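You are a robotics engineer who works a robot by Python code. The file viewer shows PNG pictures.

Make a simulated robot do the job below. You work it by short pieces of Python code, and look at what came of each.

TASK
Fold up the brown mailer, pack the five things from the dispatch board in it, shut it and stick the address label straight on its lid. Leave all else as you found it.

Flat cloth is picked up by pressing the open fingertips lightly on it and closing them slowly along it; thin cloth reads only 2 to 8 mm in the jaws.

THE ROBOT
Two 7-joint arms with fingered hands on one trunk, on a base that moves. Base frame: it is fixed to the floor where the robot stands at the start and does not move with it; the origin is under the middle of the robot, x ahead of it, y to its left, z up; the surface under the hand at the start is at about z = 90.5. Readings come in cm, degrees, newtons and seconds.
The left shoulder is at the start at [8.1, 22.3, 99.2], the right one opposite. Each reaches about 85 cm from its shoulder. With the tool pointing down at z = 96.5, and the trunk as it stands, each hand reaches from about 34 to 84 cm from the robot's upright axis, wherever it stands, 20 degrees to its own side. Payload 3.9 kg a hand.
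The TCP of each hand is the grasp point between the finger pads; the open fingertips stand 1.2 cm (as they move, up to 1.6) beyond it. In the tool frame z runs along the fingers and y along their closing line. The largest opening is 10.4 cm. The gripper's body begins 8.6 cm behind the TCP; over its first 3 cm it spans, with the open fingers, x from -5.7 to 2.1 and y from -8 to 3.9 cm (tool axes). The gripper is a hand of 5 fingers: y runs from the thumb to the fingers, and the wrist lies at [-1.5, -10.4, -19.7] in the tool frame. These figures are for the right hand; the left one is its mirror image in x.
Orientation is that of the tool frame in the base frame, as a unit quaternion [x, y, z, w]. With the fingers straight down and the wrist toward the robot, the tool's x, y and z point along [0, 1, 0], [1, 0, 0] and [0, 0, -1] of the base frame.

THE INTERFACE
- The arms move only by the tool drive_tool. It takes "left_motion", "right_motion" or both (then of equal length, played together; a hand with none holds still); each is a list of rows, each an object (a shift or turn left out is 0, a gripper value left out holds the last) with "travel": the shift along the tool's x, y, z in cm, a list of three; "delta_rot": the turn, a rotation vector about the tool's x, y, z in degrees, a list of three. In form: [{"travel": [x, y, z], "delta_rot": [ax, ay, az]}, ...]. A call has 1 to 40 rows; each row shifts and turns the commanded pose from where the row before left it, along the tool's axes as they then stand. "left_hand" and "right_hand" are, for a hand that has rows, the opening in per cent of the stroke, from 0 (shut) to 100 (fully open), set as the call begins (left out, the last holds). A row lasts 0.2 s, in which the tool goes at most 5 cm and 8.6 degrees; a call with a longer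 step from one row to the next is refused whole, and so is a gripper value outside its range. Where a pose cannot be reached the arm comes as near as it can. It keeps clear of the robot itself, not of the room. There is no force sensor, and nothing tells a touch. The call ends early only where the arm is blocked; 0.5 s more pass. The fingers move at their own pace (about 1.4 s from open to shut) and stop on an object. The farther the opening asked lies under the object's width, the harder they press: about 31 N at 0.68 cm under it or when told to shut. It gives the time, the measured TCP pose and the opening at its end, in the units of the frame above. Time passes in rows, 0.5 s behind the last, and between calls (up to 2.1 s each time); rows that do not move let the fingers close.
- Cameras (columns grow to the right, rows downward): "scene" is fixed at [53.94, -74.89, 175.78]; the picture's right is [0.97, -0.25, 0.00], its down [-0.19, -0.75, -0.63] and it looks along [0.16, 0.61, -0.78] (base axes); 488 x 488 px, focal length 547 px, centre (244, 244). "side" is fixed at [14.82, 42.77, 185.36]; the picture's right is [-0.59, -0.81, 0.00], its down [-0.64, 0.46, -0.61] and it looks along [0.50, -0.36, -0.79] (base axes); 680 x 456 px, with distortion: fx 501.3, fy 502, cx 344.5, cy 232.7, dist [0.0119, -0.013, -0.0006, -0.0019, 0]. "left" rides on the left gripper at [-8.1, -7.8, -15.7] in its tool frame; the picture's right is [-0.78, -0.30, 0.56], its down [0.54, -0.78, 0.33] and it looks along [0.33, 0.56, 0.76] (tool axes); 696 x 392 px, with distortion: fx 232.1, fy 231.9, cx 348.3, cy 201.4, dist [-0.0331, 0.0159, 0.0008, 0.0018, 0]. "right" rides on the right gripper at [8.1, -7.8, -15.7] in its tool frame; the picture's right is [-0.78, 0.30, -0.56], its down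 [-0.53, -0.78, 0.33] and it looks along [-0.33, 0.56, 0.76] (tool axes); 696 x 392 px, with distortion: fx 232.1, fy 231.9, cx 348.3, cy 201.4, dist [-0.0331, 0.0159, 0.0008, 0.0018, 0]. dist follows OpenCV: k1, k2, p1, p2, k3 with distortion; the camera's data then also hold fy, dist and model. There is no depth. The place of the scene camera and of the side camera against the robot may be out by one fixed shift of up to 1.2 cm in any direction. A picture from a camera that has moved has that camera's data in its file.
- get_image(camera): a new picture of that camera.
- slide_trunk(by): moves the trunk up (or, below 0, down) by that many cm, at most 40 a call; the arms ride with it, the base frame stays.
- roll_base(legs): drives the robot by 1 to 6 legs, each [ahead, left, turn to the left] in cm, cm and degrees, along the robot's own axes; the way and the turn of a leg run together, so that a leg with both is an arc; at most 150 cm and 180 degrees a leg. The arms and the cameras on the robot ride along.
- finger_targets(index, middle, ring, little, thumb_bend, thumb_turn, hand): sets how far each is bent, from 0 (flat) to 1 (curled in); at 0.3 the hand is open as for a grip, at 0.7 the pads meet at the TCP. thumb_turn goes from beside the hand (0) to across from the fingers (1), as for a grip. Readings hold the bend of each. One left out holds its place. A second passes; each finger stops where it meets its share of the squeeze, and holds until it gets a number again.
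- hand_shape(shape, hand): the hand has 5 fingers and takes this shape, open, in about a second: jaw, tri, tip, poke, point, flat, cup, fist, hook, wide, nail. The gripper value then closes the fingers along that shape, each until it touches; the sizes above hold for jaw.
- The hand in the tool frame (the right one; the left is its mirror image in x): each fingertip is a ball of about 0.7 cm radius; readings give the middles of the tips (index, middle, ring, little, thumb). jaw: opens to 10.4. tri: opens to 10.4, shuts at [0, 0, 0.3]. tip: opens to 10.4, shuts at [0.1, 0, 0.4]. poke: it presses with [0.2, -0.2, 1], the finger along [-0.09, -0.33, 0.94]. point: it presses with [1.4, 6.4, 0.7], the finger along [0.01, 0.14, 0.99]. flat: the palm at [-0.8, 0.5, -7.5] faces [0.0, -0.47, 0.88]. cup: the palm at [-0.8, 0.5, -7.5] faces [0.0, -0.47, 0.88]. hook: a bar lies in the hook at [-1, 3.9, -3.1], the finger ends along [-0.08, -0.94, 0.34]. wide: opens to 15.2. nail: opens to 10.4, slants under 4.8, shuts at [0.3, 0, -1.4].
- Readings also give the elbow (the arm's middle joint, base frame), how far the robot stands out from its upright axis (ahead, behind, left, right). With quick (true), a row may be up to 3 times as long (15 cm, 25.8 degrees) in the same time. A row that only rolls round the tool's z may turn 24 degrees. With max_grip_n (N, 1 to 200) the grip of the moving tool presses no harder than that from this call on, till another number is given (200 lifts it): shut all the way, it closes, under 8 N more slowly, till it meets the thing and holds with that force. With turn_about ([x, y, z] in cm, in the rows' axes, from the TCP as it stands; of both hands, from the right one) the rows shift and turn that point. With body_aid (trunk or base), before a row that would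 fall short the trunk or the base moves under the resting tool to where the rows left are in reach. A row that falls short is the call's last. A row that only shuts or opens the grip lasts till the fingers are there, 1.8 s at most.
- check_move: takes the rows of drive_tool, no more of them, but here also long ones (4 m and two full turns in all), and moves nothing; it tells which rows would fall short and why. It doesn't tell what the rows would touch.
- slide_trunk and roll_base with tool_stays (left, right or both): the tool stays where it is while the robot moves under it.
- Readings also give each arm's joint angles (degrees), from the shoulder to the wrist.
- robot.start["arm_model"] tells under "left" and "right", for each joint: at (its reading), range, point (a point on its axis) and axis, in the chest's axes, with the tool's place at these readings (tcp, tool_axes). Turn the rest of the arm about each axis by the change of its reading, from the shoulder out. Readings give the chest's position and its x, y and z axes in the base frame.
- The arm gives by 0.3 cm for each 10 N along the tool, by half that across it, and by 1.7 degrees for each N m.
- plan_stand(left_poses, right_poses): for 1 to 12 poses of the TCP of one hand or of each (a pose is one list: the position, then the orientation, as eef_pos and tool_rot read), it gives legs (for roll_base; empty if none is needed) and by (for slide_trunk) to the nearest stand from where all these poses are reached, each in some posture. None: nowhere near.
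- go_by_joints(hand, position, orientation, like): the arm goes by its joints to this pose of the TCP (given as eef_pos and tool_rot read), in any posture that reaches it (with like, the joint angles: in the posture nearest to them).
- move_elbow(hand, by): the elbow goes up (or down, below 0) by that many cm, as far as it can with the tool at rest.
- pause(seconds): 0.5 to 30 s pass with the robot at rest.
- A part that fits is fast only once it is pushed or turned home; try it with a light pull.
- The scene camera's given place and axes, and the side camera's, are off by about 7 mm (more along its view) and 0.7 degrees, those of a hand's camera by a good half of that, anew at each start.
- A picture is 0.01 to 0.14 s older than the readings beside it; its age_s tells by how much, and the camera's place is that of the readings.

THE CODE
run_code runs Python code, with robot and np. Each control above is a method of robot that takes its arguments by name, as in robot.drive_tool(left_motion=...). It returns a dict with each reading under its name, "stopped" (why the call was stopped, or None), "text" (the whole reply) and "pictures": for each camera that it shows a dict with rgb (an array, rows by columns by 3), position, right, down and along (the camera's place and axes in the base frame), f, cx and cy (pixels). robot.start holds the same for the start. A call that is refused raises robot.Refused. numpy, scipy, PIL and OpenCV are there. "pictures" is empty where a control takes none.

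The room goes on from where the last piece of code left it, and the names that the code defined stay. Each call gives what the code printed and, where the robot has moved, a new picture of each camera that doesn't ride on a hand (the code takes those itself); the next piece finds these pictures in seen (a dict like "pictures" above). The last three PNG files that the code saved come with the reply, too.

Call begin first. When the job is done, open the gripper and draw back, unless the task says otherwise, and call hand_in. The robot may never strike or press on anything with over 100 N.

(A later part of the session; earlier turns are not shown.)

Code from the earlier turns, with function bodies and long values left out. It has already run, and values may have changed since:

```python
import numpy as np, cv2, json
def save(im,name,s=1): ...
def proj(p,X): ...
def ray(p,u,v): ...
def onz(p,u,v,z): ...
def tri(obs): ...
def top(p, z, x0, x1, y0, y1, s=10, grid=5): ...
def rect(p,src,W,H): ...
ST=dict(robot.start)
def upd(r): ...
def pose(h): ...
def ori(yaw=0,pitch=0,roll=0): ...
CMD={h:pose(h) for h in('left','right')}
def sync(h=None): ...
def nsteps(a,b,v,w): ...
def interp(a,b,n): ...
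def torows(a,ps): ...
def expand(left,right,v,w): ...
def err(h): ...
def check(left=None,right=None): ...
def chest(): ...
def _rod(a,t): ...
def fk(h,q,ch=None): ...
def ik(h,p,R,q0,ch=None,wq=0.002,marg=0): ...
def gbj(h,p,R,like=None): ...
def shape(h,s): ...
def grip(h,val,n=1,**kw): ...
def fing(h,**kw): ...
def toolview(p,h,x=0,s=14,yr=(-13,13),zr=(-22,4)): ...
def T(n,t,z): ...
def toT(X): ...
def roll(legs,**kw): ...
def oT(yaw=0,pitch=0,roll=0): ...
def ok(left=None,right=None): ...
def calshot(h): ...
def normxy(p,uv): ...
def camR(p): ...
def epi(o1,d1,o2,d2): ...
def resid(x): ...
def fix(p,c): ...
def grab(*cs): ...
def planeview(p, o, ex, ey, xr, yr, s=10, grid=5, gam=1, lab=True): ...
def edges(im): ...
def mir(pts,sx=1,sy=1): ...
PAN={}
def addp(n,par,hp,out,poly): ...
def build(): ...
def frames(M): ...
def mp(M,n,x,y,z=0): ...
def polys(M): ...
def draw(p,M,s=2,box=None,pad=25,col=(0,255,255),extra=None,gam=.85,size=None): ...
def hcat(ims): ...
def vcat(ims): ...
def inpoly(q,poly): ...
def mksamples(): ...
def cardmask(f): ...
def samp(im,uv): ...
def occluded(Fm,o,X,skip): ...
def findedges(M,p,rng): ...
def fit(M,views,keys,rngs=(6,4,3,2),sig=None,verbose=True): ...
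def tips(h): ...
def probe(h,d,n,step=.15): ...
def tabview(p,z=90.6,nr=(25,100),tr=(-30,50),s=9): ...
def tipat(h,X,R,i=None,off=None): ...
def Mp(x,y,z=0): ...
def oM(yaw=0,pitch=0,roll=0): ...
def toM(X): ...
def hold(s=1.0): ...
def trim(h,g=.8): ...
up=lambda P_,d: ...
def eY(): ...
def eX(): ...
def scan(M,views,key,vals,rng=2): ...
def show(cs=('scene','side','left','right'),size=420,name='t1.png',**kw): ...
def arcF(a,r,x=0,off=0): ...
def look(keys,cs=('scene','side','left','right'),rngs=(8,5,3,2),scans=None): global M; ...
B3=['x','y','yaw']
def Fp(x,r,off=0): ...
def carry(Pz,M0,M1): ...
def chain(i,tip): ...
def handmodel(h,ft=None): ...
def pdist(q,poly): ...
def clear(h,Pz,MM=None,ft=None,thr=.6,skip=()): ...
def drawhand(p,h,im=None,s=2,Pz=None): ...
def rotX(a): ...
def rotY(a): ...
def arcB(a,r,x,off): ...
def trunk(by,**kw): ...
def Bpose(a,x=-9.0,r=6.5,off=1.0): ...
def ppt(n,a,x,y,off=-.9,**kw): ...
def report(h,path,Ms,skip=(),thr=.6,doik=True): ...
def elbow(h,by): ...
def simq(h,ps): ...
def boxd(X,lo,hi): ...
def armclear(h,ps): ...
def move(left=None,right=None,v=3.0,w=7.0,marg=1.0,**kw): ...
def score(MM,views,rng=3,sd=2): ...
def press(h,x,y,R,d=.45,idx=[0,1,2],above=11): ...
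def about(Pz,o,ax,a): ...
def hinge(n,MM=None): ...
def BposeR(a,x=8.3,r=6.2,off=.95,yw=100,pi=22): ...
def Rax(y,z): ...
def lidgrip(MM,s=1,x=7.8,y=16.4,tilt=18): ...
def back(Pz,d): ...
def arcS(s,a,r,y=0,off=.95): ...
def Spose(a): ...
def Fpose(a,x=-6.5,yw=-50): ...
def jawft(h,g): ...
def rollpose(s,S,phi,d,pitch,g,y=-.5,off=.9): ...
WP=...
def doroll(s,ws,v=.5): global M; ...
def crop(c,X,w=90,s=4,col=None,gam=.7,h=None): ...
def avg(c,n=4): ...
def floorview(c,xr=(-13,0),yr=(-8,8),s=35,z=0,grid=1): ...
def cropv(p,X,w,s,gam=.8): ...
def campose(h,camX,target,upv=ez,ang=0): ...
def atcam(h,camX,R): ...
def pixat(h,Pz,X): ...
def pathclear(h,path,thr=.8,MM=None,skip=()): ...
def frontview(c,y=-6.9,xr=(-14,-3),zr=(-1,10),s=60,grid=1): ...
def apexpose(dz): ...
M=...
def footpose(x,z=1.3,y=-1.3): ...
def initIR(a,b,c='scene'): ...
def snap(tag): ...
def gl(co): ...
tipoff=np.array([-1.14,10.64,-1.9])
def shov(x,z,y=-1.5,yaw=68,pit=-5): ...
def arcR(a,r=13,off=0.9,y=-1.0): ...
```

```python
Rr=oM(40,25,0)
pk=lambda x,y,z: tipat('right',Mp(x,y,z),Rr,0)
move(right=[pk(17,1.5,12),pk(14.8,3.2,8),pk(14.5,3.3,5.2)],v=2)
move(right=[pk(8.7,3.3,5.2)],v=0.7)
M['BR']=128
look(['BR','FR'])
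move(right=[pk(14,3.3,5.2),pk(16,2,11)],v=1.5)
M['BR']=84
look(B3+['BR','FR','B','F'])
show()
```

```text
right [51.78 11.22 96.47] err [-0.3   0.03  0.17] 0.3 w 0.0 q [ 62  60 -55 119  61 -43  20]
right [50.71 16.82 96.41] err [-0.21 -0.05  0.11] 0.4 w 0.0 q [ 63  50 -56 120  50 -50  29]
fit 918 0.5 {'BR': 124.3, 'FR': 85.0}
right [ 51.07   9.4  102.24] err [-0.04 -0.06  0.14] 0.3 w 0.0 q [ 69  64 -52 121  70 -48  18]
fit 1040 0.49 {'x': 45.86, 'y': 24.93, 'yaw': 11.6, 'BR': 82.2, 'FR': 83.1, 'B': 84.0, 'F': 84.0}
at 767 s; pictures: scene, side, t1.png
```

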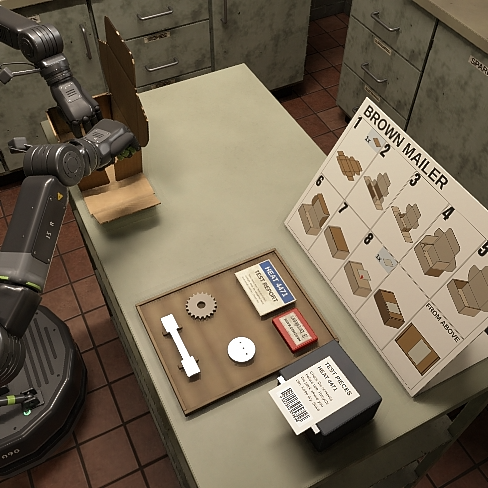

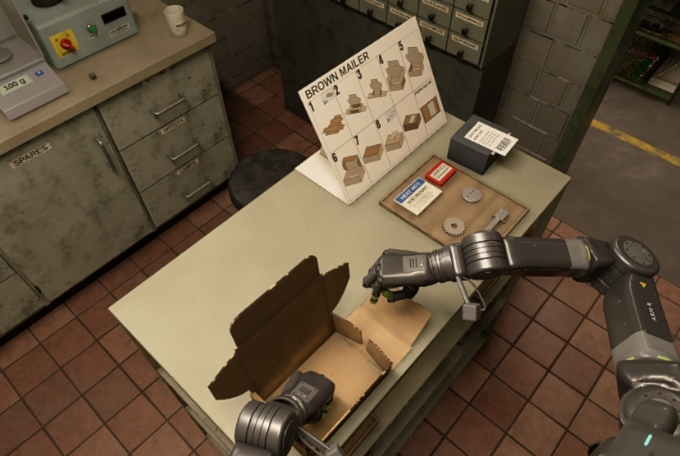

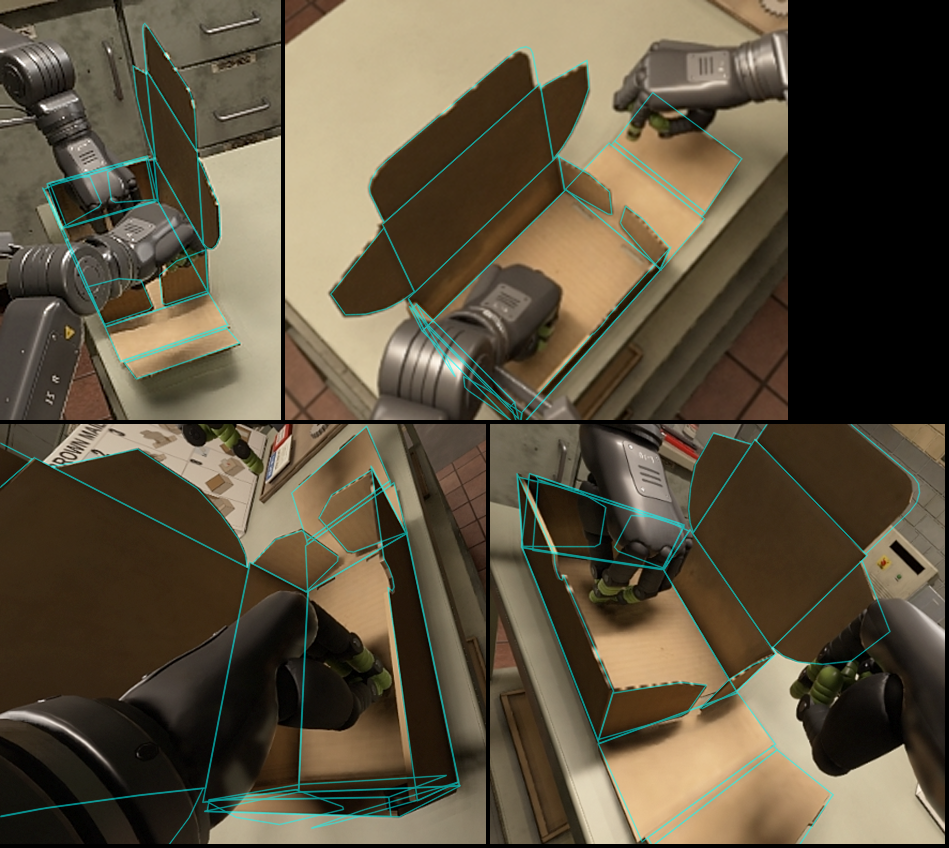

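```python
def shov(x,z,y=-0.5,yaw=78,pit=-5):
    Rr=oM(yaw,pit,0); return (Mp(x,y,z)-Rr.apply(tipoff),Rr)
move(right=shov(27,14),v=2.5)
shape('right','flat'); hold(0.8)
move(right=[shov(28,8),shov(28,0.75)],v=1.5)
print([np.round(toM(t),2) for t in tips('right')], ST['right_elbow'])
def arcR(a,r=6.5,off=0.9,y=-0.5):
    a=np.radians(a); return shov(10.7+r*np.cos(a)+off*np.sin(a),r*np.sin(a)-off*np.cos(a),y)
move(right=[shov(23,0.75),shov(19,0.75)]+[arcR(a) for a in (18,28,38,48,58)],v=0.6)
M.update(SR=58,PR=6,IR=16)
look(B3+['SR','IR','BR','FR'],rngs=(10,6,4,3,2))
show()
```

```text
right [ 49.4  -12.45 103.82] err [-0.21 -0.07 -0.01] 0.1 w 0.0 q [  82   68  -49   87  111 -101  -51]
right [ 49.45 -13.32  90.81] err [-0.37  0.04  0.23] 0.2 w 0.0 q [ 65  73 -54  91 110 -83 -62]
[array([28.21, -3.33,  1.59]), array([27.93, -0.88,  1.06]), array([29.16,  1.15,  1.48]), array([31.71,  2.84,  2.87]), array([31.34, -6.86,  4.14])] [23.52, -33.9, 107.74]
right [46.93 -0.54 95.01] err [-0.24 -0.01  0.14] 0.5 w 9.59 q [ 72  62 -54 104 103 -82 -38]
fit 936 0.49 {'x': 45.85, 'y': 25.08, 'yaw': 11.6, 'SR': 60.1, 'IR': 23.2, 'BR': 87.5, 'FR': 88.4}
at 780 s; pictures: scene, side, t1.png
```

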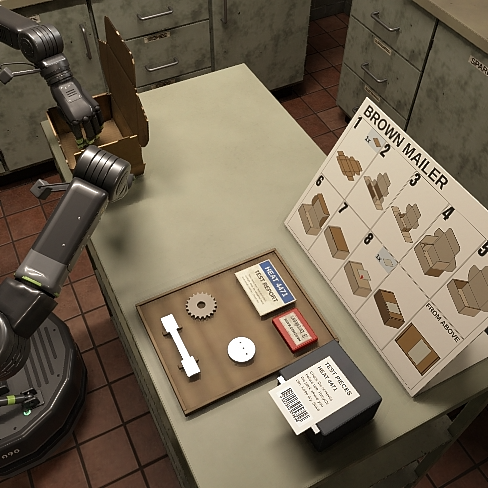

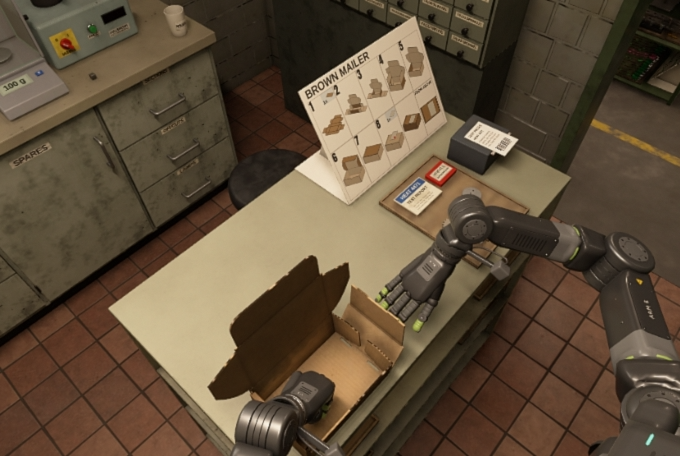

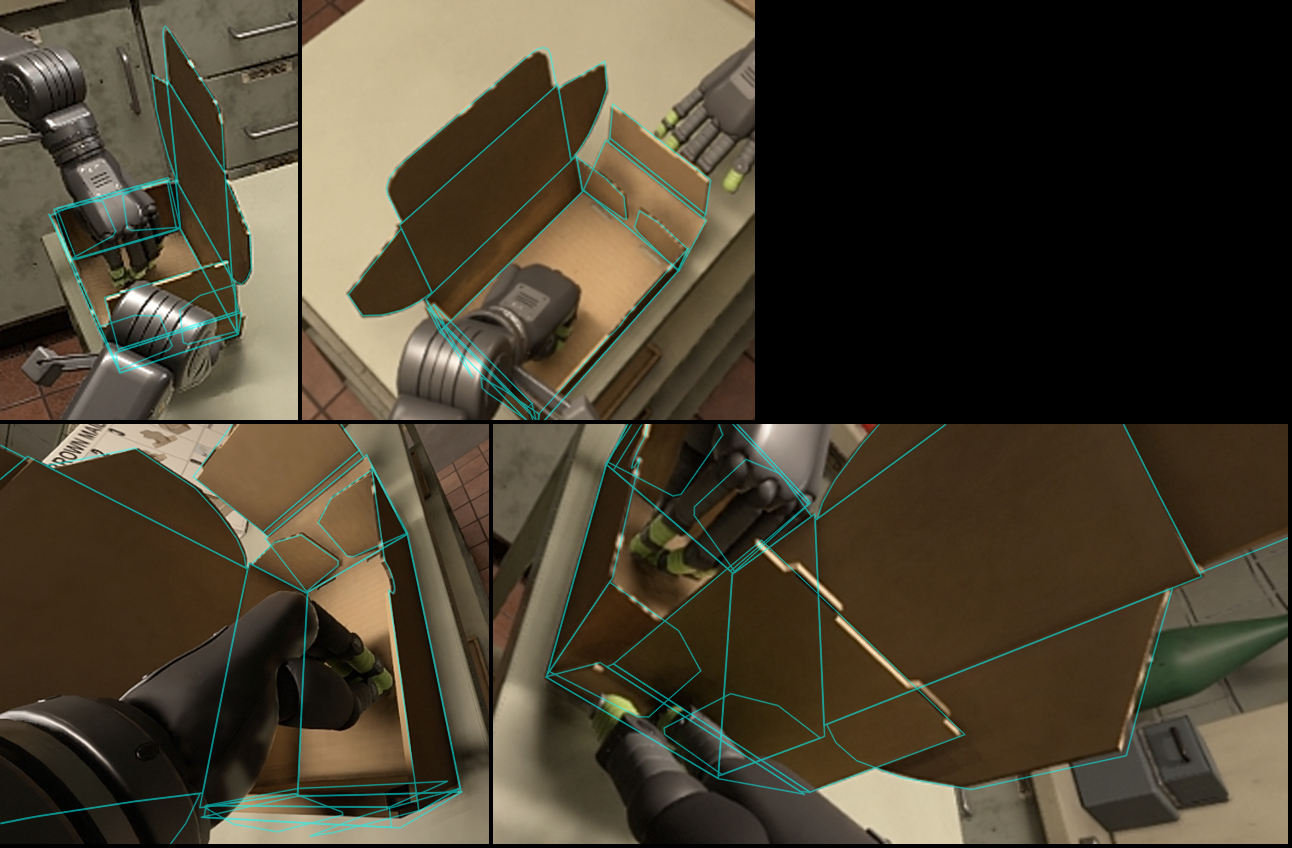

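```python
move(right=[arcR(a) for a in (66,74,82,90)],v=0.5)
M.update(SR=90)
look(B3+['SR','IR','BR','FR'],rngs=(10,6,4,3,2))
show(name='t2.png')
move(right=[arcR(a) for a in (75,60,48)]+[shov(22,6),shov(24,12)],v=1.2)
M.update(SR=58)
look(B3+['SR','PR','IR','BR','FR'],rngs=(14,10,6,4,3,2))
show()
for w in WP:
    Pz=rollpose(1,*w); Pz=Pz[0] if isinstance(Pz[0],tuple) else Pz
    ft=np.array(jawft('right',w[4]))
    print(w,toM(Pz[0]).round(1),[toM(Pz[0]+Pz[1].apply(f)).round(1) for f in ft[[0,1,4]]])
```

```text
right [46.08  2.65 96.5 ] err [-0.39 -0.2   0.17] 0.5 w 9.59 q [ 75  58 -54 106 101 -83 -31]
fit 889 0.48 {'x': 45.86, 'y': 25.1, 'yaw': 11.6, 'SR': 90.9, 'IR': 26.7, 'BR': 90.6, 'FR': 94.1}
right [ 48.72  -9.13 102.04] err [-0.26  0.13  0.21] 0.3 w 9.59 q [ 80  67 -51  93 111 -95 -47]
fit 1087 0.49 {'x': 45.86, 'y': 24.99, 'yaw': 11.6, 'SR': 58.0, 'PR': -51.0, 'IR': 78.0, 'BR': 86.9, 'FR': 88.0}
(47, 0, 5.5, 35, 100) [25.6 -0.5  6.2] [array([20.6, -1.1,  9.3]), array([20.5,  0.6,  9.3]), array([30.3, -0.5,  2.6])]
(56, 0, 5.5, 35, 100) [24.  -0.5  7.6] [array([19. , -1.1, 10.7]), array([18.9,  0.6, 10.7]), array([28.7, -0.5,  4. ])]
(70, 0, 5.5, 35, 100) [21.2 -0.5  9.3] [array([16.2, -1.1, 12.4]), array([16.1,  0.6, 12.4]), array([25.9, -0.5,  5.7])]
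(82, 5, 5.5, 35, 100) [18.  -0.5 10.3] [array([13. , -1.1, 13.4]), array([12.9,  0.6, 13.4]), array([22.7, -0.5,  6.7])]
(90, 15, 5.5, 33, 100) [15.2 -0.5 10.6] [array([10.1, -1.1, 13.6]), array([10. ,  0.6, 13.6]), array([20. , -0.5,  7.2])]
(90, 35, 5.5, 28, 95) [13.3 -0.5 10.7] [array([ 8.1, -1.1, 13. ]), array([ 8. ,  0.6, 13. ]), array([18.1, -0.5,  7.8])]
(90, 55, 5.3, 23, 85) [11.5 -0.5 10.1] [array([ 6.6, -1.1, 11.7]), array([ 6.5,  0.6, 11.7]), array([16.1, -0.5,  7.8])]
(90, 75, 5.1, 18, 72) [10.  -0.5  9.1] [array([ 5.7, -1.1, 10.1]), array([ 5.6,  0.6, 10.1]), array([14.1, -0.5,  7.4])]
(90, 95, 5, 15, 58) [ 8.9 -0.5  7.7] [array([ 5.2, -1.1,  8.3]), array([5.1, 0.6, 8.3]), array([12.4, -0.5,  6.5])]
(90, 115, 5, 14, 52) [ 8.7 -0.5  6. ] [array([ 5.3, -1.1,  6.5]), array([5.2, 0.6, 6.4]), array([11.9, -0.5,  4.9])]
(90, 135, 5, 12, 44) [ 9.  -0.5  4.5] [array([ 6. , -1.1,  4.8]), array([5.9, 0.6, 4.7]), array([11.8, -0.5,  3.6])]
(90, 150, 5, 10, 33) [ 9.3 -0.5  3.6] [array([ 6.8, -1.1,  3.7]), array([6.8, 0.6, 3.7]), array([11.6, -0.5,  3. ])]
(90, 165, 5, 8, 20) [ 9.7 -0.5  3. ] [array([ 7.9, -1.1,  2.9]), array([7.9, 0.6, 2.9]), array([11.4, -0.5,  2.5])]
(90, 180, 5, 5, 7) [10.3 -0.5  2.7] [array([ 9.2, -1.1,  2.4]), array([9.1, 0.6, 2.4]), array([11.3, -0.5,  2.3])]
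at 786 s; pictures: scene, side, t2.png, t1.png
```

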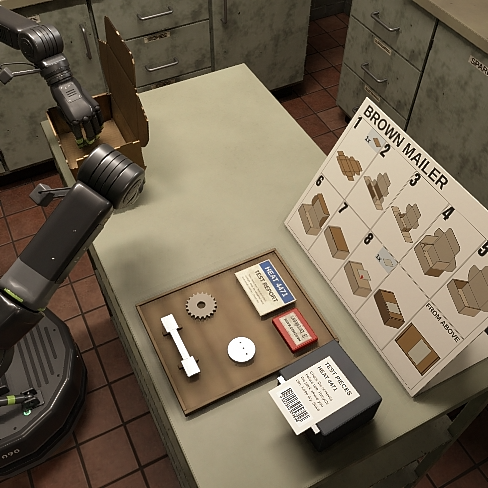

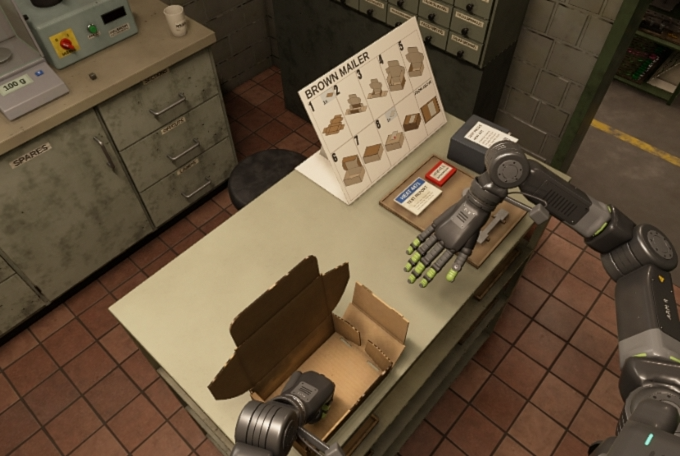

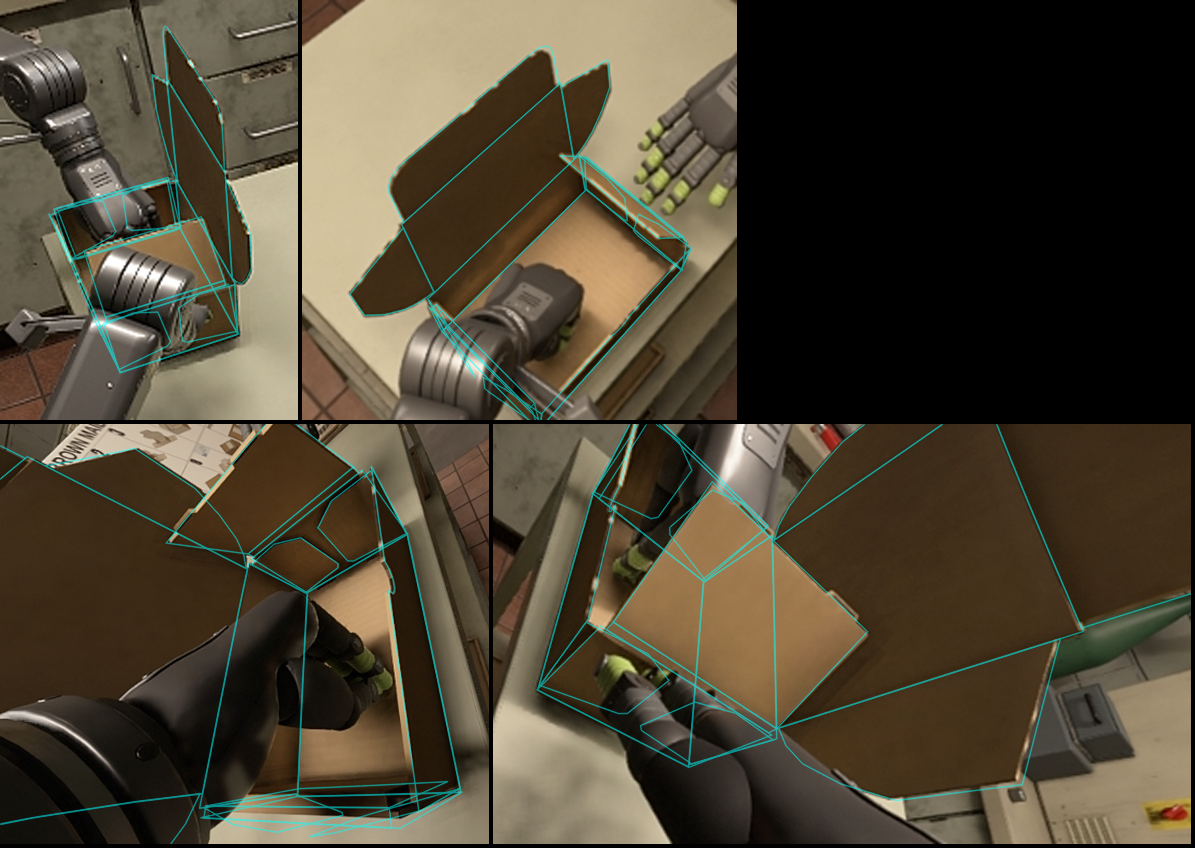

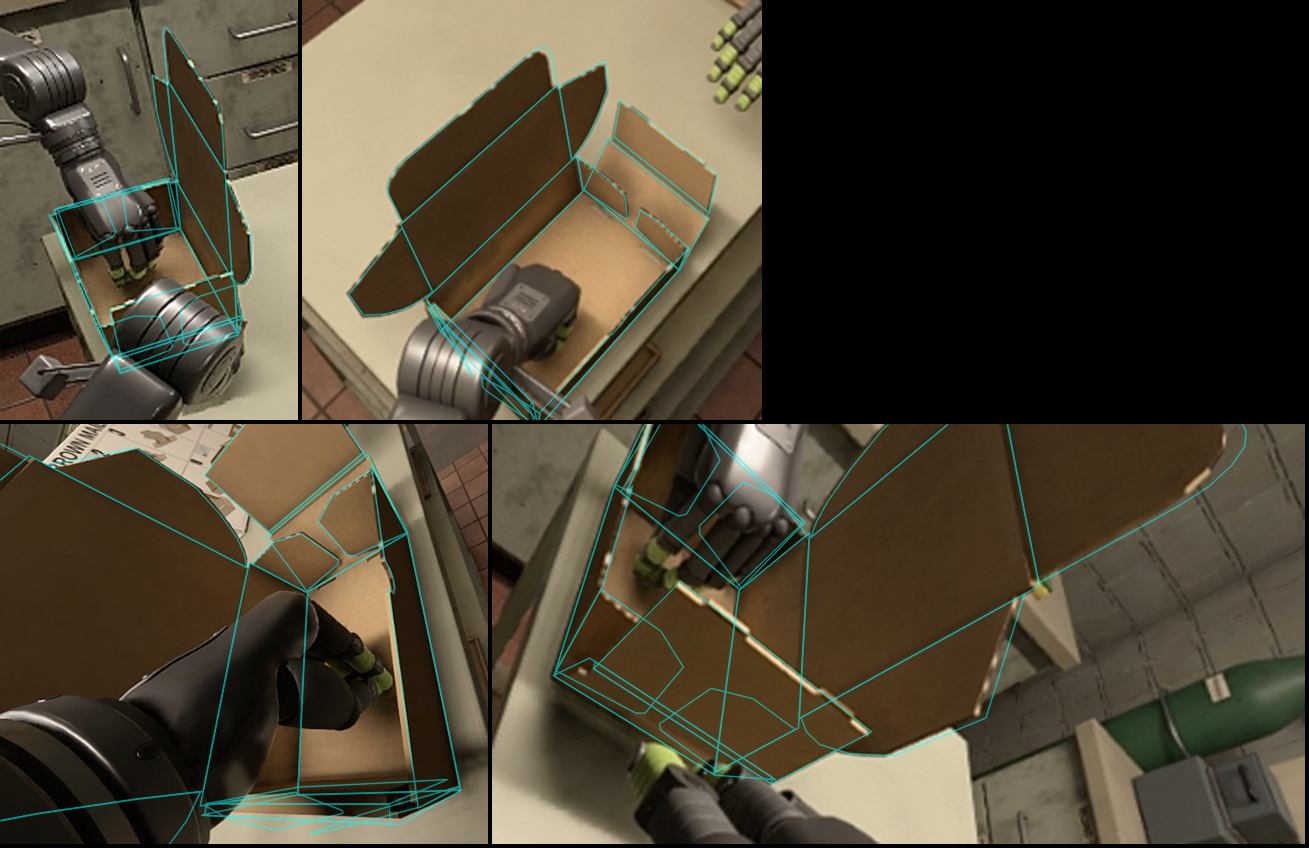

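```python
M.update(PR=10,IR=17)
look(['SR','IR'])
shape('right','jaw'); hold(0.6)
def fpose(x,z,pitch,g,y=-0.5,s=1):
    h='right' if s>0 else 'left'
    ft=np.array(jawft(h,g)); Rr=oM(90*s,pitch,0)
    off=(ft[0]+ft[1])/2; off[0]=0
    return (Mp(s*x,y,z)-Rr.apply(off),Rr)
def ftm(Pz,g,h='right'):
    ft=np.array(jawft(h,g)); return [toM(Pz[0]+Pz[1].apply(f)).round(2) for f in ft]
WR=[(58,12,5.5,35,100),(70,15,5.5,35,100),(82,20,5.5,35,100),(90,28,5.5,31,100)]+WP[5:9]
def rp(w):
    Pz=rollpose(1,*w); return Pz[0] if isinstance(Pz[0],tuple) else Pz
path=[rp(w) for w in WR]
for w,Pz in zip(WR,path):
    MM=dict(M); MM.update(SR=w[0],PR=w[1]/2,IR=w[1]/2)
    print(w,ftm(Pz,w[4])[0],clear('right',Pz,MM,ft=jawft('right',w[4]),thr=1.0))
print(ok(right=[up(path[0],0)]+path[1:]))
for a in [(9.8,7.95,35,10),(9.8,7.95,30,12),(9.6,7.95,30,14)]:
    print(a,ftm(fpose(*a),a[3]))
```

```text
fit 983 0.5 {'SR': 54.6, 'IR': 20.8}
(58, 12, 5.5, 35, 100) [17.63 -1.11 11.7 ] {'IR': ('mid2', -0.1)}
(70, 15, 5.5, 35, 100) [14.75 -1.11 12.96] {'IR': ('mid2', -0.0)}
(82, 20, 5.5, 35, 100) [11.46 -1.11 13.52] {'IR': ('mid2', -0.0)}
(90, 28, 5.5, 31, 100) [ 8.78 -1.11 13.29] {'IR': ('mid2', -0.0)}
(90, 35, 5.5, 28, 95) [ 8.12 -1.11 13.02] {'IR': ('mid2', -0.0)}
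(90, 55, 5.3, 23, 85) [ 6.61 -1.11 11.74] {'IR': ('mid2', 0.0)}
(90, 75, 5.1, 18, 72) [ 5.65 -1.11 10.09] {'IR': ('mid2', 0.0)}
(90, 95, 5, 15, 58) [ 5.21 -1.11  8.3 ] {'FR': ('thumb2', 1.0), 'SR': ('thumb2', 0.9), 'IR': ('mid2', 0.0)}
True
(9.8, 7.95, 35, 10) [array([ 9.83, -1.11,  7.96]), array([9.77, 0.58, 7.94]), array([9.95, 2.25, 8.3 ]), array([10.76,  3.8 ,  9.28]), array([11.89, -0.5 ,  6.64])]
(9.8, 7.95, 30, 12) [array([ 9.83, -1.11,  7.96]), array([9.77, 0.58, 7.94]), array([9.92, 2.25, 8.31]), array([10.65,  3.8 ,  9.37]), array([12.18, -0.5 ,  6.72])]
(9.6, 7.95, 30, 14) [array([ 9.63, -1.11,  7.96]), array([9.57, 0.58, 7.94]), array([9.72, 2.25, 8.31]), array([10.46,  3.8 ,  9.39]), array([12.16, -0.5 ,  6.62])]
at 788 s; pictures: scene, side
```

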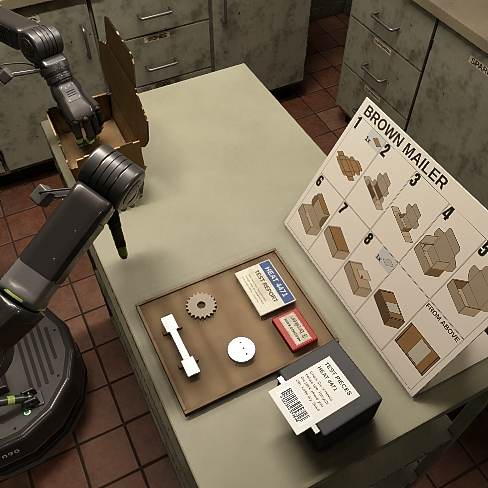

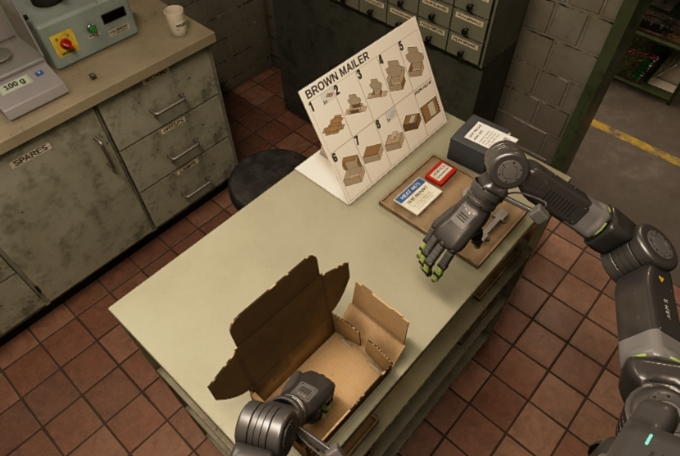

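```python
p0=(path[0][0]+eX()*3,path[0][1])
move(right=p0,v=2,rh=100,max_grip_n=31)
print([np.round(toM(t),2) for t in tips('right')], ST['right_elbow'])
doroll(1,WR)
M.update(SR=88,PR=45,IR=50)
look(B3+['SR','IR','BR','FR'],rngs=(10,6,4,3,2))
print([np.round(toM(t),2) for t in tips('right')])
show()
```

```text
right [50.31 -0.25 99.38] err [-0.21 -0.   -0.02] 0.5 w 9.71 q [ 61  60 -44  80 140 -82 -74]
[array([20.6 , -1.27, 11.75]), array([20.43,  0.52, 11.72]), array([20.79,  2.07, 12.05]), array([22.08,  3.63, 13.49]), array([30.34, -0.73,  5.05])] [27.66, -29.4, 103.62]
right (array([-0.15,  0.01,  0.06]), 0.2) 6.11 [[5.1, -1.3, 8.4], [5.2, 0.4, 8.2], [5.2, 2.1, 8.7], [12.5, -0.7, 6.5]]
fit 931 0.5 {'x': 45.87, 'y': 24.89, 'yaw': 11.5, 'SR': 93.5, 'IR': 43.0, 'BR': 87.9, 'FR': 90.9}
[array([ 4.97, -1.27,  8.35]), array([5.15, 0.43, 8.18]), array([5.11, 2.15, 8.69]), array([5.18, 3.53, 9.88]), array([12.43, -0.7 ,  6.5 ])]
at 803 s; pictures: scene, side, t1.png
```

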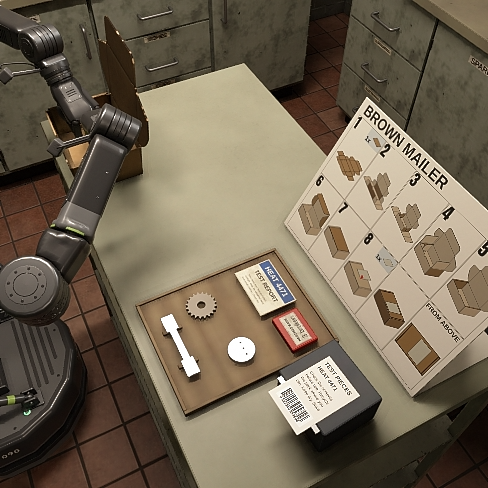

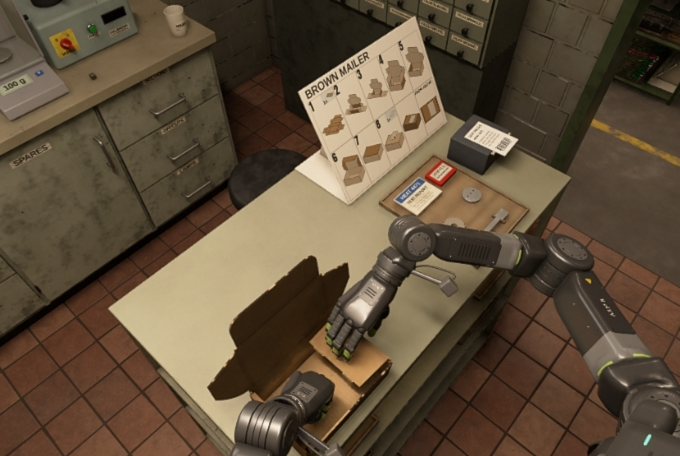

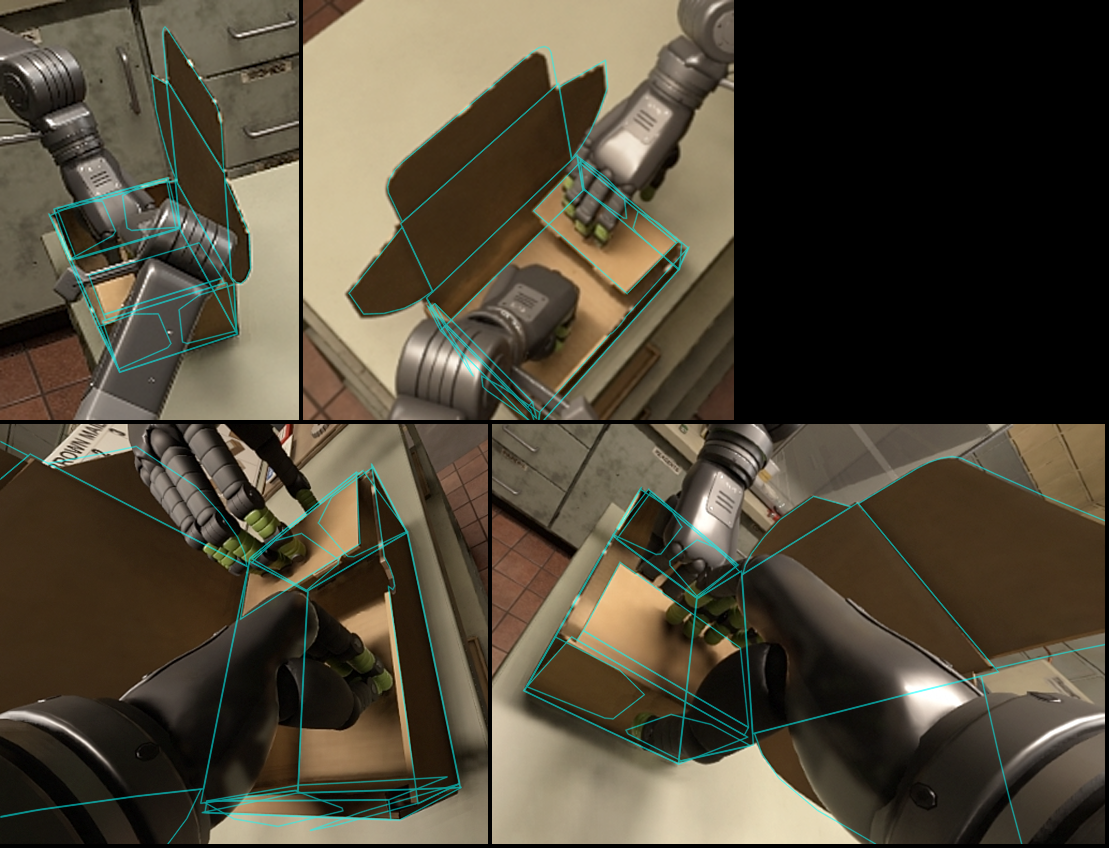

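```python
from scipy.optimize import brentq
def gfor(x,z,pitch,xt=11.7):
    f_=lambda g: ftm(fpose(x,z,pitch,g),g)[4][0]-xt
    gs=np.arange(0,100,1.); v=np.array([f_(g) for g in gs]); return float(gs[np.argmin(abs(v))])
def fgo(x,z,pitch,xt=11.75,v=0.5,g=None):
    g=gfor(x,z,pitch,xt) if g is None else g
    move(right=fpose(x,z,pitch,g),v=v,w=3,rh=g,quiet=True)
    print(g,err('right'),ST['right_width'],[toM(t).round(2).tolist() for t in np.array(tips('right'))[[0,1,4]]])
def snapR():
    grab('right','left','side')
    return vcat([crop('right',Mp(10.4,-6,7),w=60,s=6,gam=0.6),crop('left',Mp(10.4,-6,7),w=60,s=6,gam=0.6)])
ims=[snapR()]
for a in [(6.2,8.5,19),(7.2,8.6,23),(8.1,8.7,27),(8.9,8.7,31)]: fgo(*a)
ims.append(snapR())
fgo(9.5,8.7,33); ims.append(snapR())
fgo(9.55,8.3,33); ims.append(snapR())
fgo(9.55,7.85,33); ims.append(snapR())
save(hcat(ims),'a.png',1)
```

```text
42.0 (array([-0.22, -0.02,  0.21]), 0.1) 4.06 [[6.57, -1.3, 8.6], [6.19, 0.39, 8.65], [11.26, -0.81, 7.18]]
33.0 (array([-0.21, -0.11,  0.04]), 0.2) 3.48 [[7.05, -1.33, 8.61], [7.29, 0.32, 8.61], [11.9, -0.65, 6.82]]
25.0 (array([-0.25, -0.11,  0.04]), 0.4) 2.16 [[8.68, -1.36, 8.53], [8.45, 0.42, 8.64], [11.14, -0.86, 7.57]]
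18.0 (array([-0.22, -0.22,  0.09]), 0.2) 1.69 [[9.21, -1.36, 8.72], [9.04, 0.29, 8.79], [11.9, -0.81, 7.17]]
11.0 (array([-0.12, -0.03,  0.05]), 0.2) 1.19 [[9.76, -1.19, 8.71], [10.08, 0.55, 8.71], [10.72, -0.72, 8.76]]
11.0 (array([-0.29, -0.16,  0.3 ]), 0.5) 1.2 [[9.52, -1.42, 8.57], [9.59, 0.32, 8.66], [11.79, -0.79, 7.21]]
11.0 (array([-0.25, -0.08,  0.52]), 0.6) 1.12 [[9.46, -1.35, 8.34], [9.52, 0.37, 8.44], [11.72, -0.74, 6.98]]
at 810 s; pictures: scene, side, a.png
```

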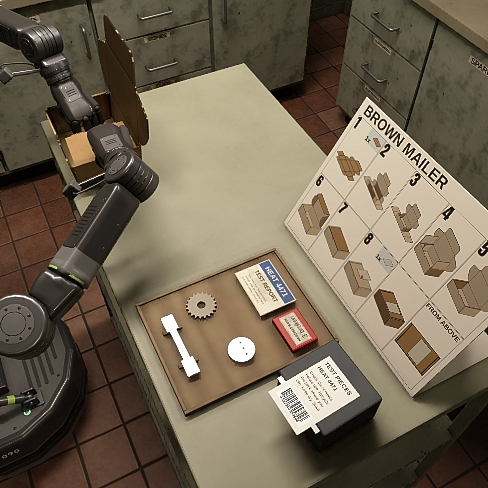

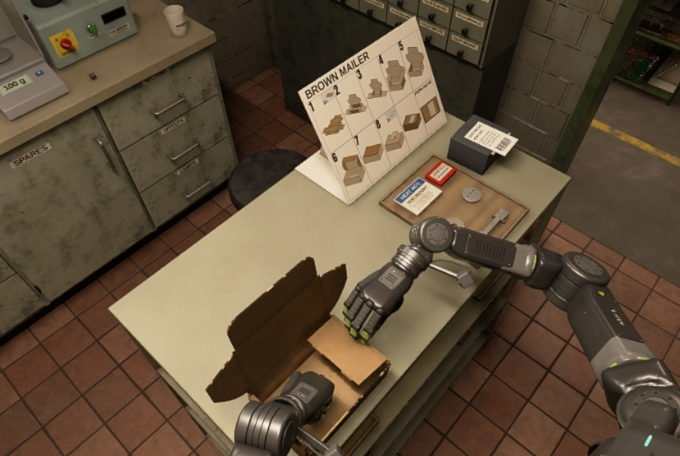

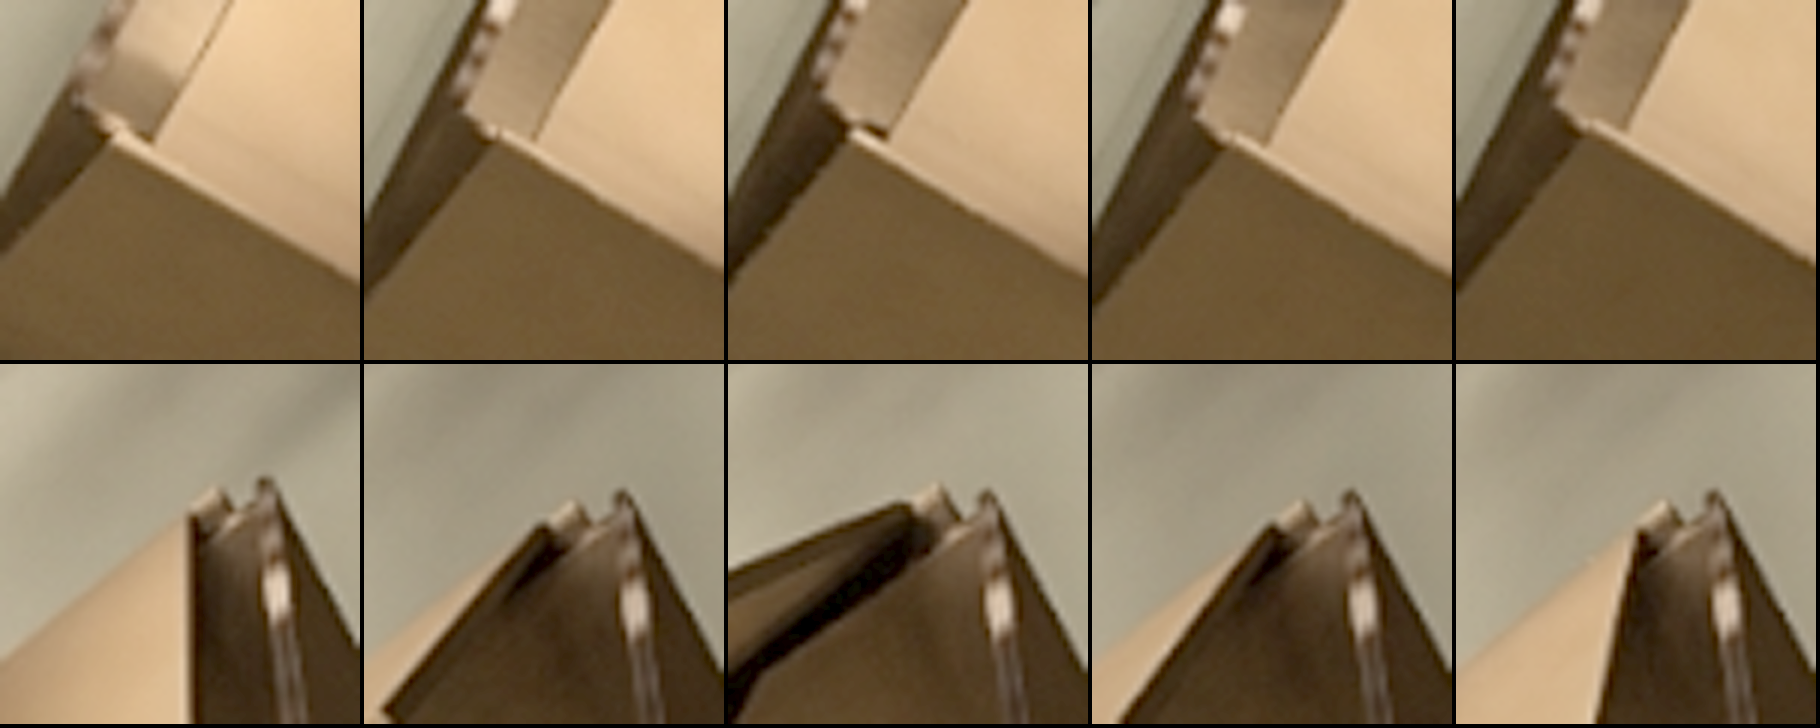

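```python
def fgo(x,z,pitch,xt=11.75,v=0.5,g=None,n=0):
    g=gfor(x,z,pitch,xt) if g is None else g
    move(right=fpose(x,z,pitch,g),v=v,w=3,rh=g,quiet=True)
    if n: hold(n)
    print(g,err('right'),ST['right_width'],[toM(t).round(2).tolist() for t in np.array(tips('right'))[[0,1,4]]])
def snapR():
    grab('right','left','side')
    return vcat([crop('right',Mp(9.4,-6,6),w=90,s=4,gam=0.6),crop('left',Mp(9.4,-6,6),w=90,s=4,gam=0.6)])
ims=[snapR()]
fgo(9.25,7.75,33,g=15,n=0.6); ims.append(snapR())
fgo(9.15,7.4,31,g=15); ims.append(snapR())
fgo(9.1,7.1,29,g=15); ims.append(snapR())
save(hcat(ims),'a.png',1)
```

```text
15 (array([-0.16, -0.01,  0.58]), 0.7) 1.66 [[9.27, -1.31, 8.37], [9.41, 0.34, 8.36], [11.71, -0.61, 6.78]]
15 (array([-0.16, -0.12,  0.77]), 0.8) 1.7 [[9.2, -1.36, 8.16], [9.24, 0.41, 8.29], [11.76, -0.62, 6.71]]
15 (array([-0.27, -0.16,  0.9 ]), 0.7) 1.72 [[9.17, -1.48, 7.99], [9.21, 0.29, 8.11], [11.78, -0.74, 6.63]]
at 813 s; pictures: scene, side, a.png
```

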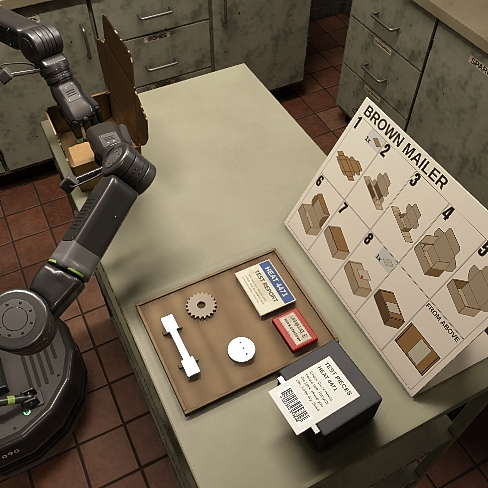

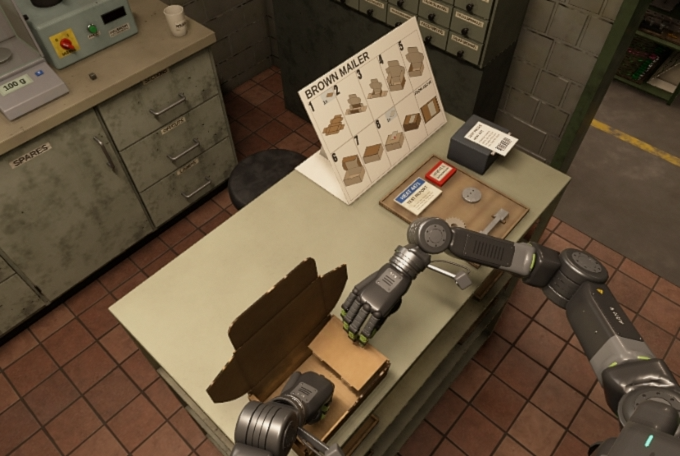

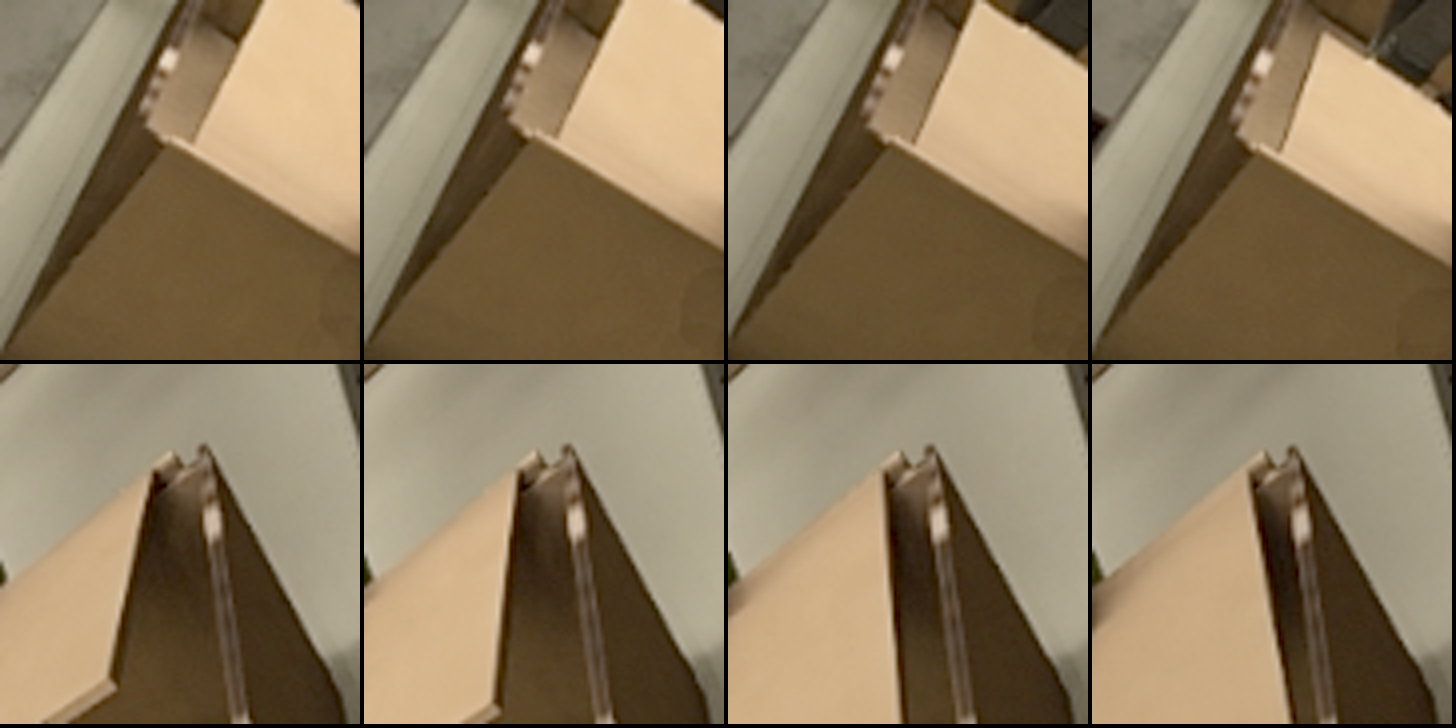

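```python
ims=[]
fgo(8.6,7.9,27,g=22)
fgo(7.6,7.7,23,g=30)
fgo(6.5,7.2,18,g=41)
ims.append(snapR())
doroll(1,WP[9:11]); ims.append(snapR())
doroll(1,WP[11:12]); ims.append(snapR())
save(hcat(ims),'a.png',1)
M.update(SR=90,PR=70,IR=80)
look(B3+['SR','IR'],rngs=(10,6,4,3,2))
show()
```

```text
22 (array([-0.05, -0.12,  0.19]), 0.4) 2.29 [[8.74, -1.18, 8.05], [8.45, 0.52, 8.06], [12.12, -0.55, 6.42]]
30 (array([-0.16, -0.02,  0.07]), 0.4) 3.31 [[7.69, -1.27, 7.71], [7.32, 0.54, 7.79], [11.85, -0.68, 6.05]]
41 (array([-0.11, -0.04,  0.24]), 0.3) 4.39 [[6.48, -1.2, 7.45], [6.45, 0.46, 7.54], [12.04, -0.53, 5.76]]
right (array([-0.35,  0.05,  0.22]), 0.3) 4.66 [[5.8, -1.4, 4.9], [5.8, 0.3, 5.0], [5.8, 1.9, 5.4], [11.8, -0.9, 3.7]]
right (array([-0.28,  0.11,  0.22]), 0.3) 3.94 [[6.4, -1.3, 3.9], [6.3, 0.4, 4.0], [6.6, 1.9, 4.3], [11.3, -0.7, 3.2]]
fit 812 0.52 {'x': 45.84, 'y': 25.17, 'yaw': 11.9, 'SR': 90.1, 'IR': 73.2}
at 820 s; pictures: scene, side, a.png, t1.png
```

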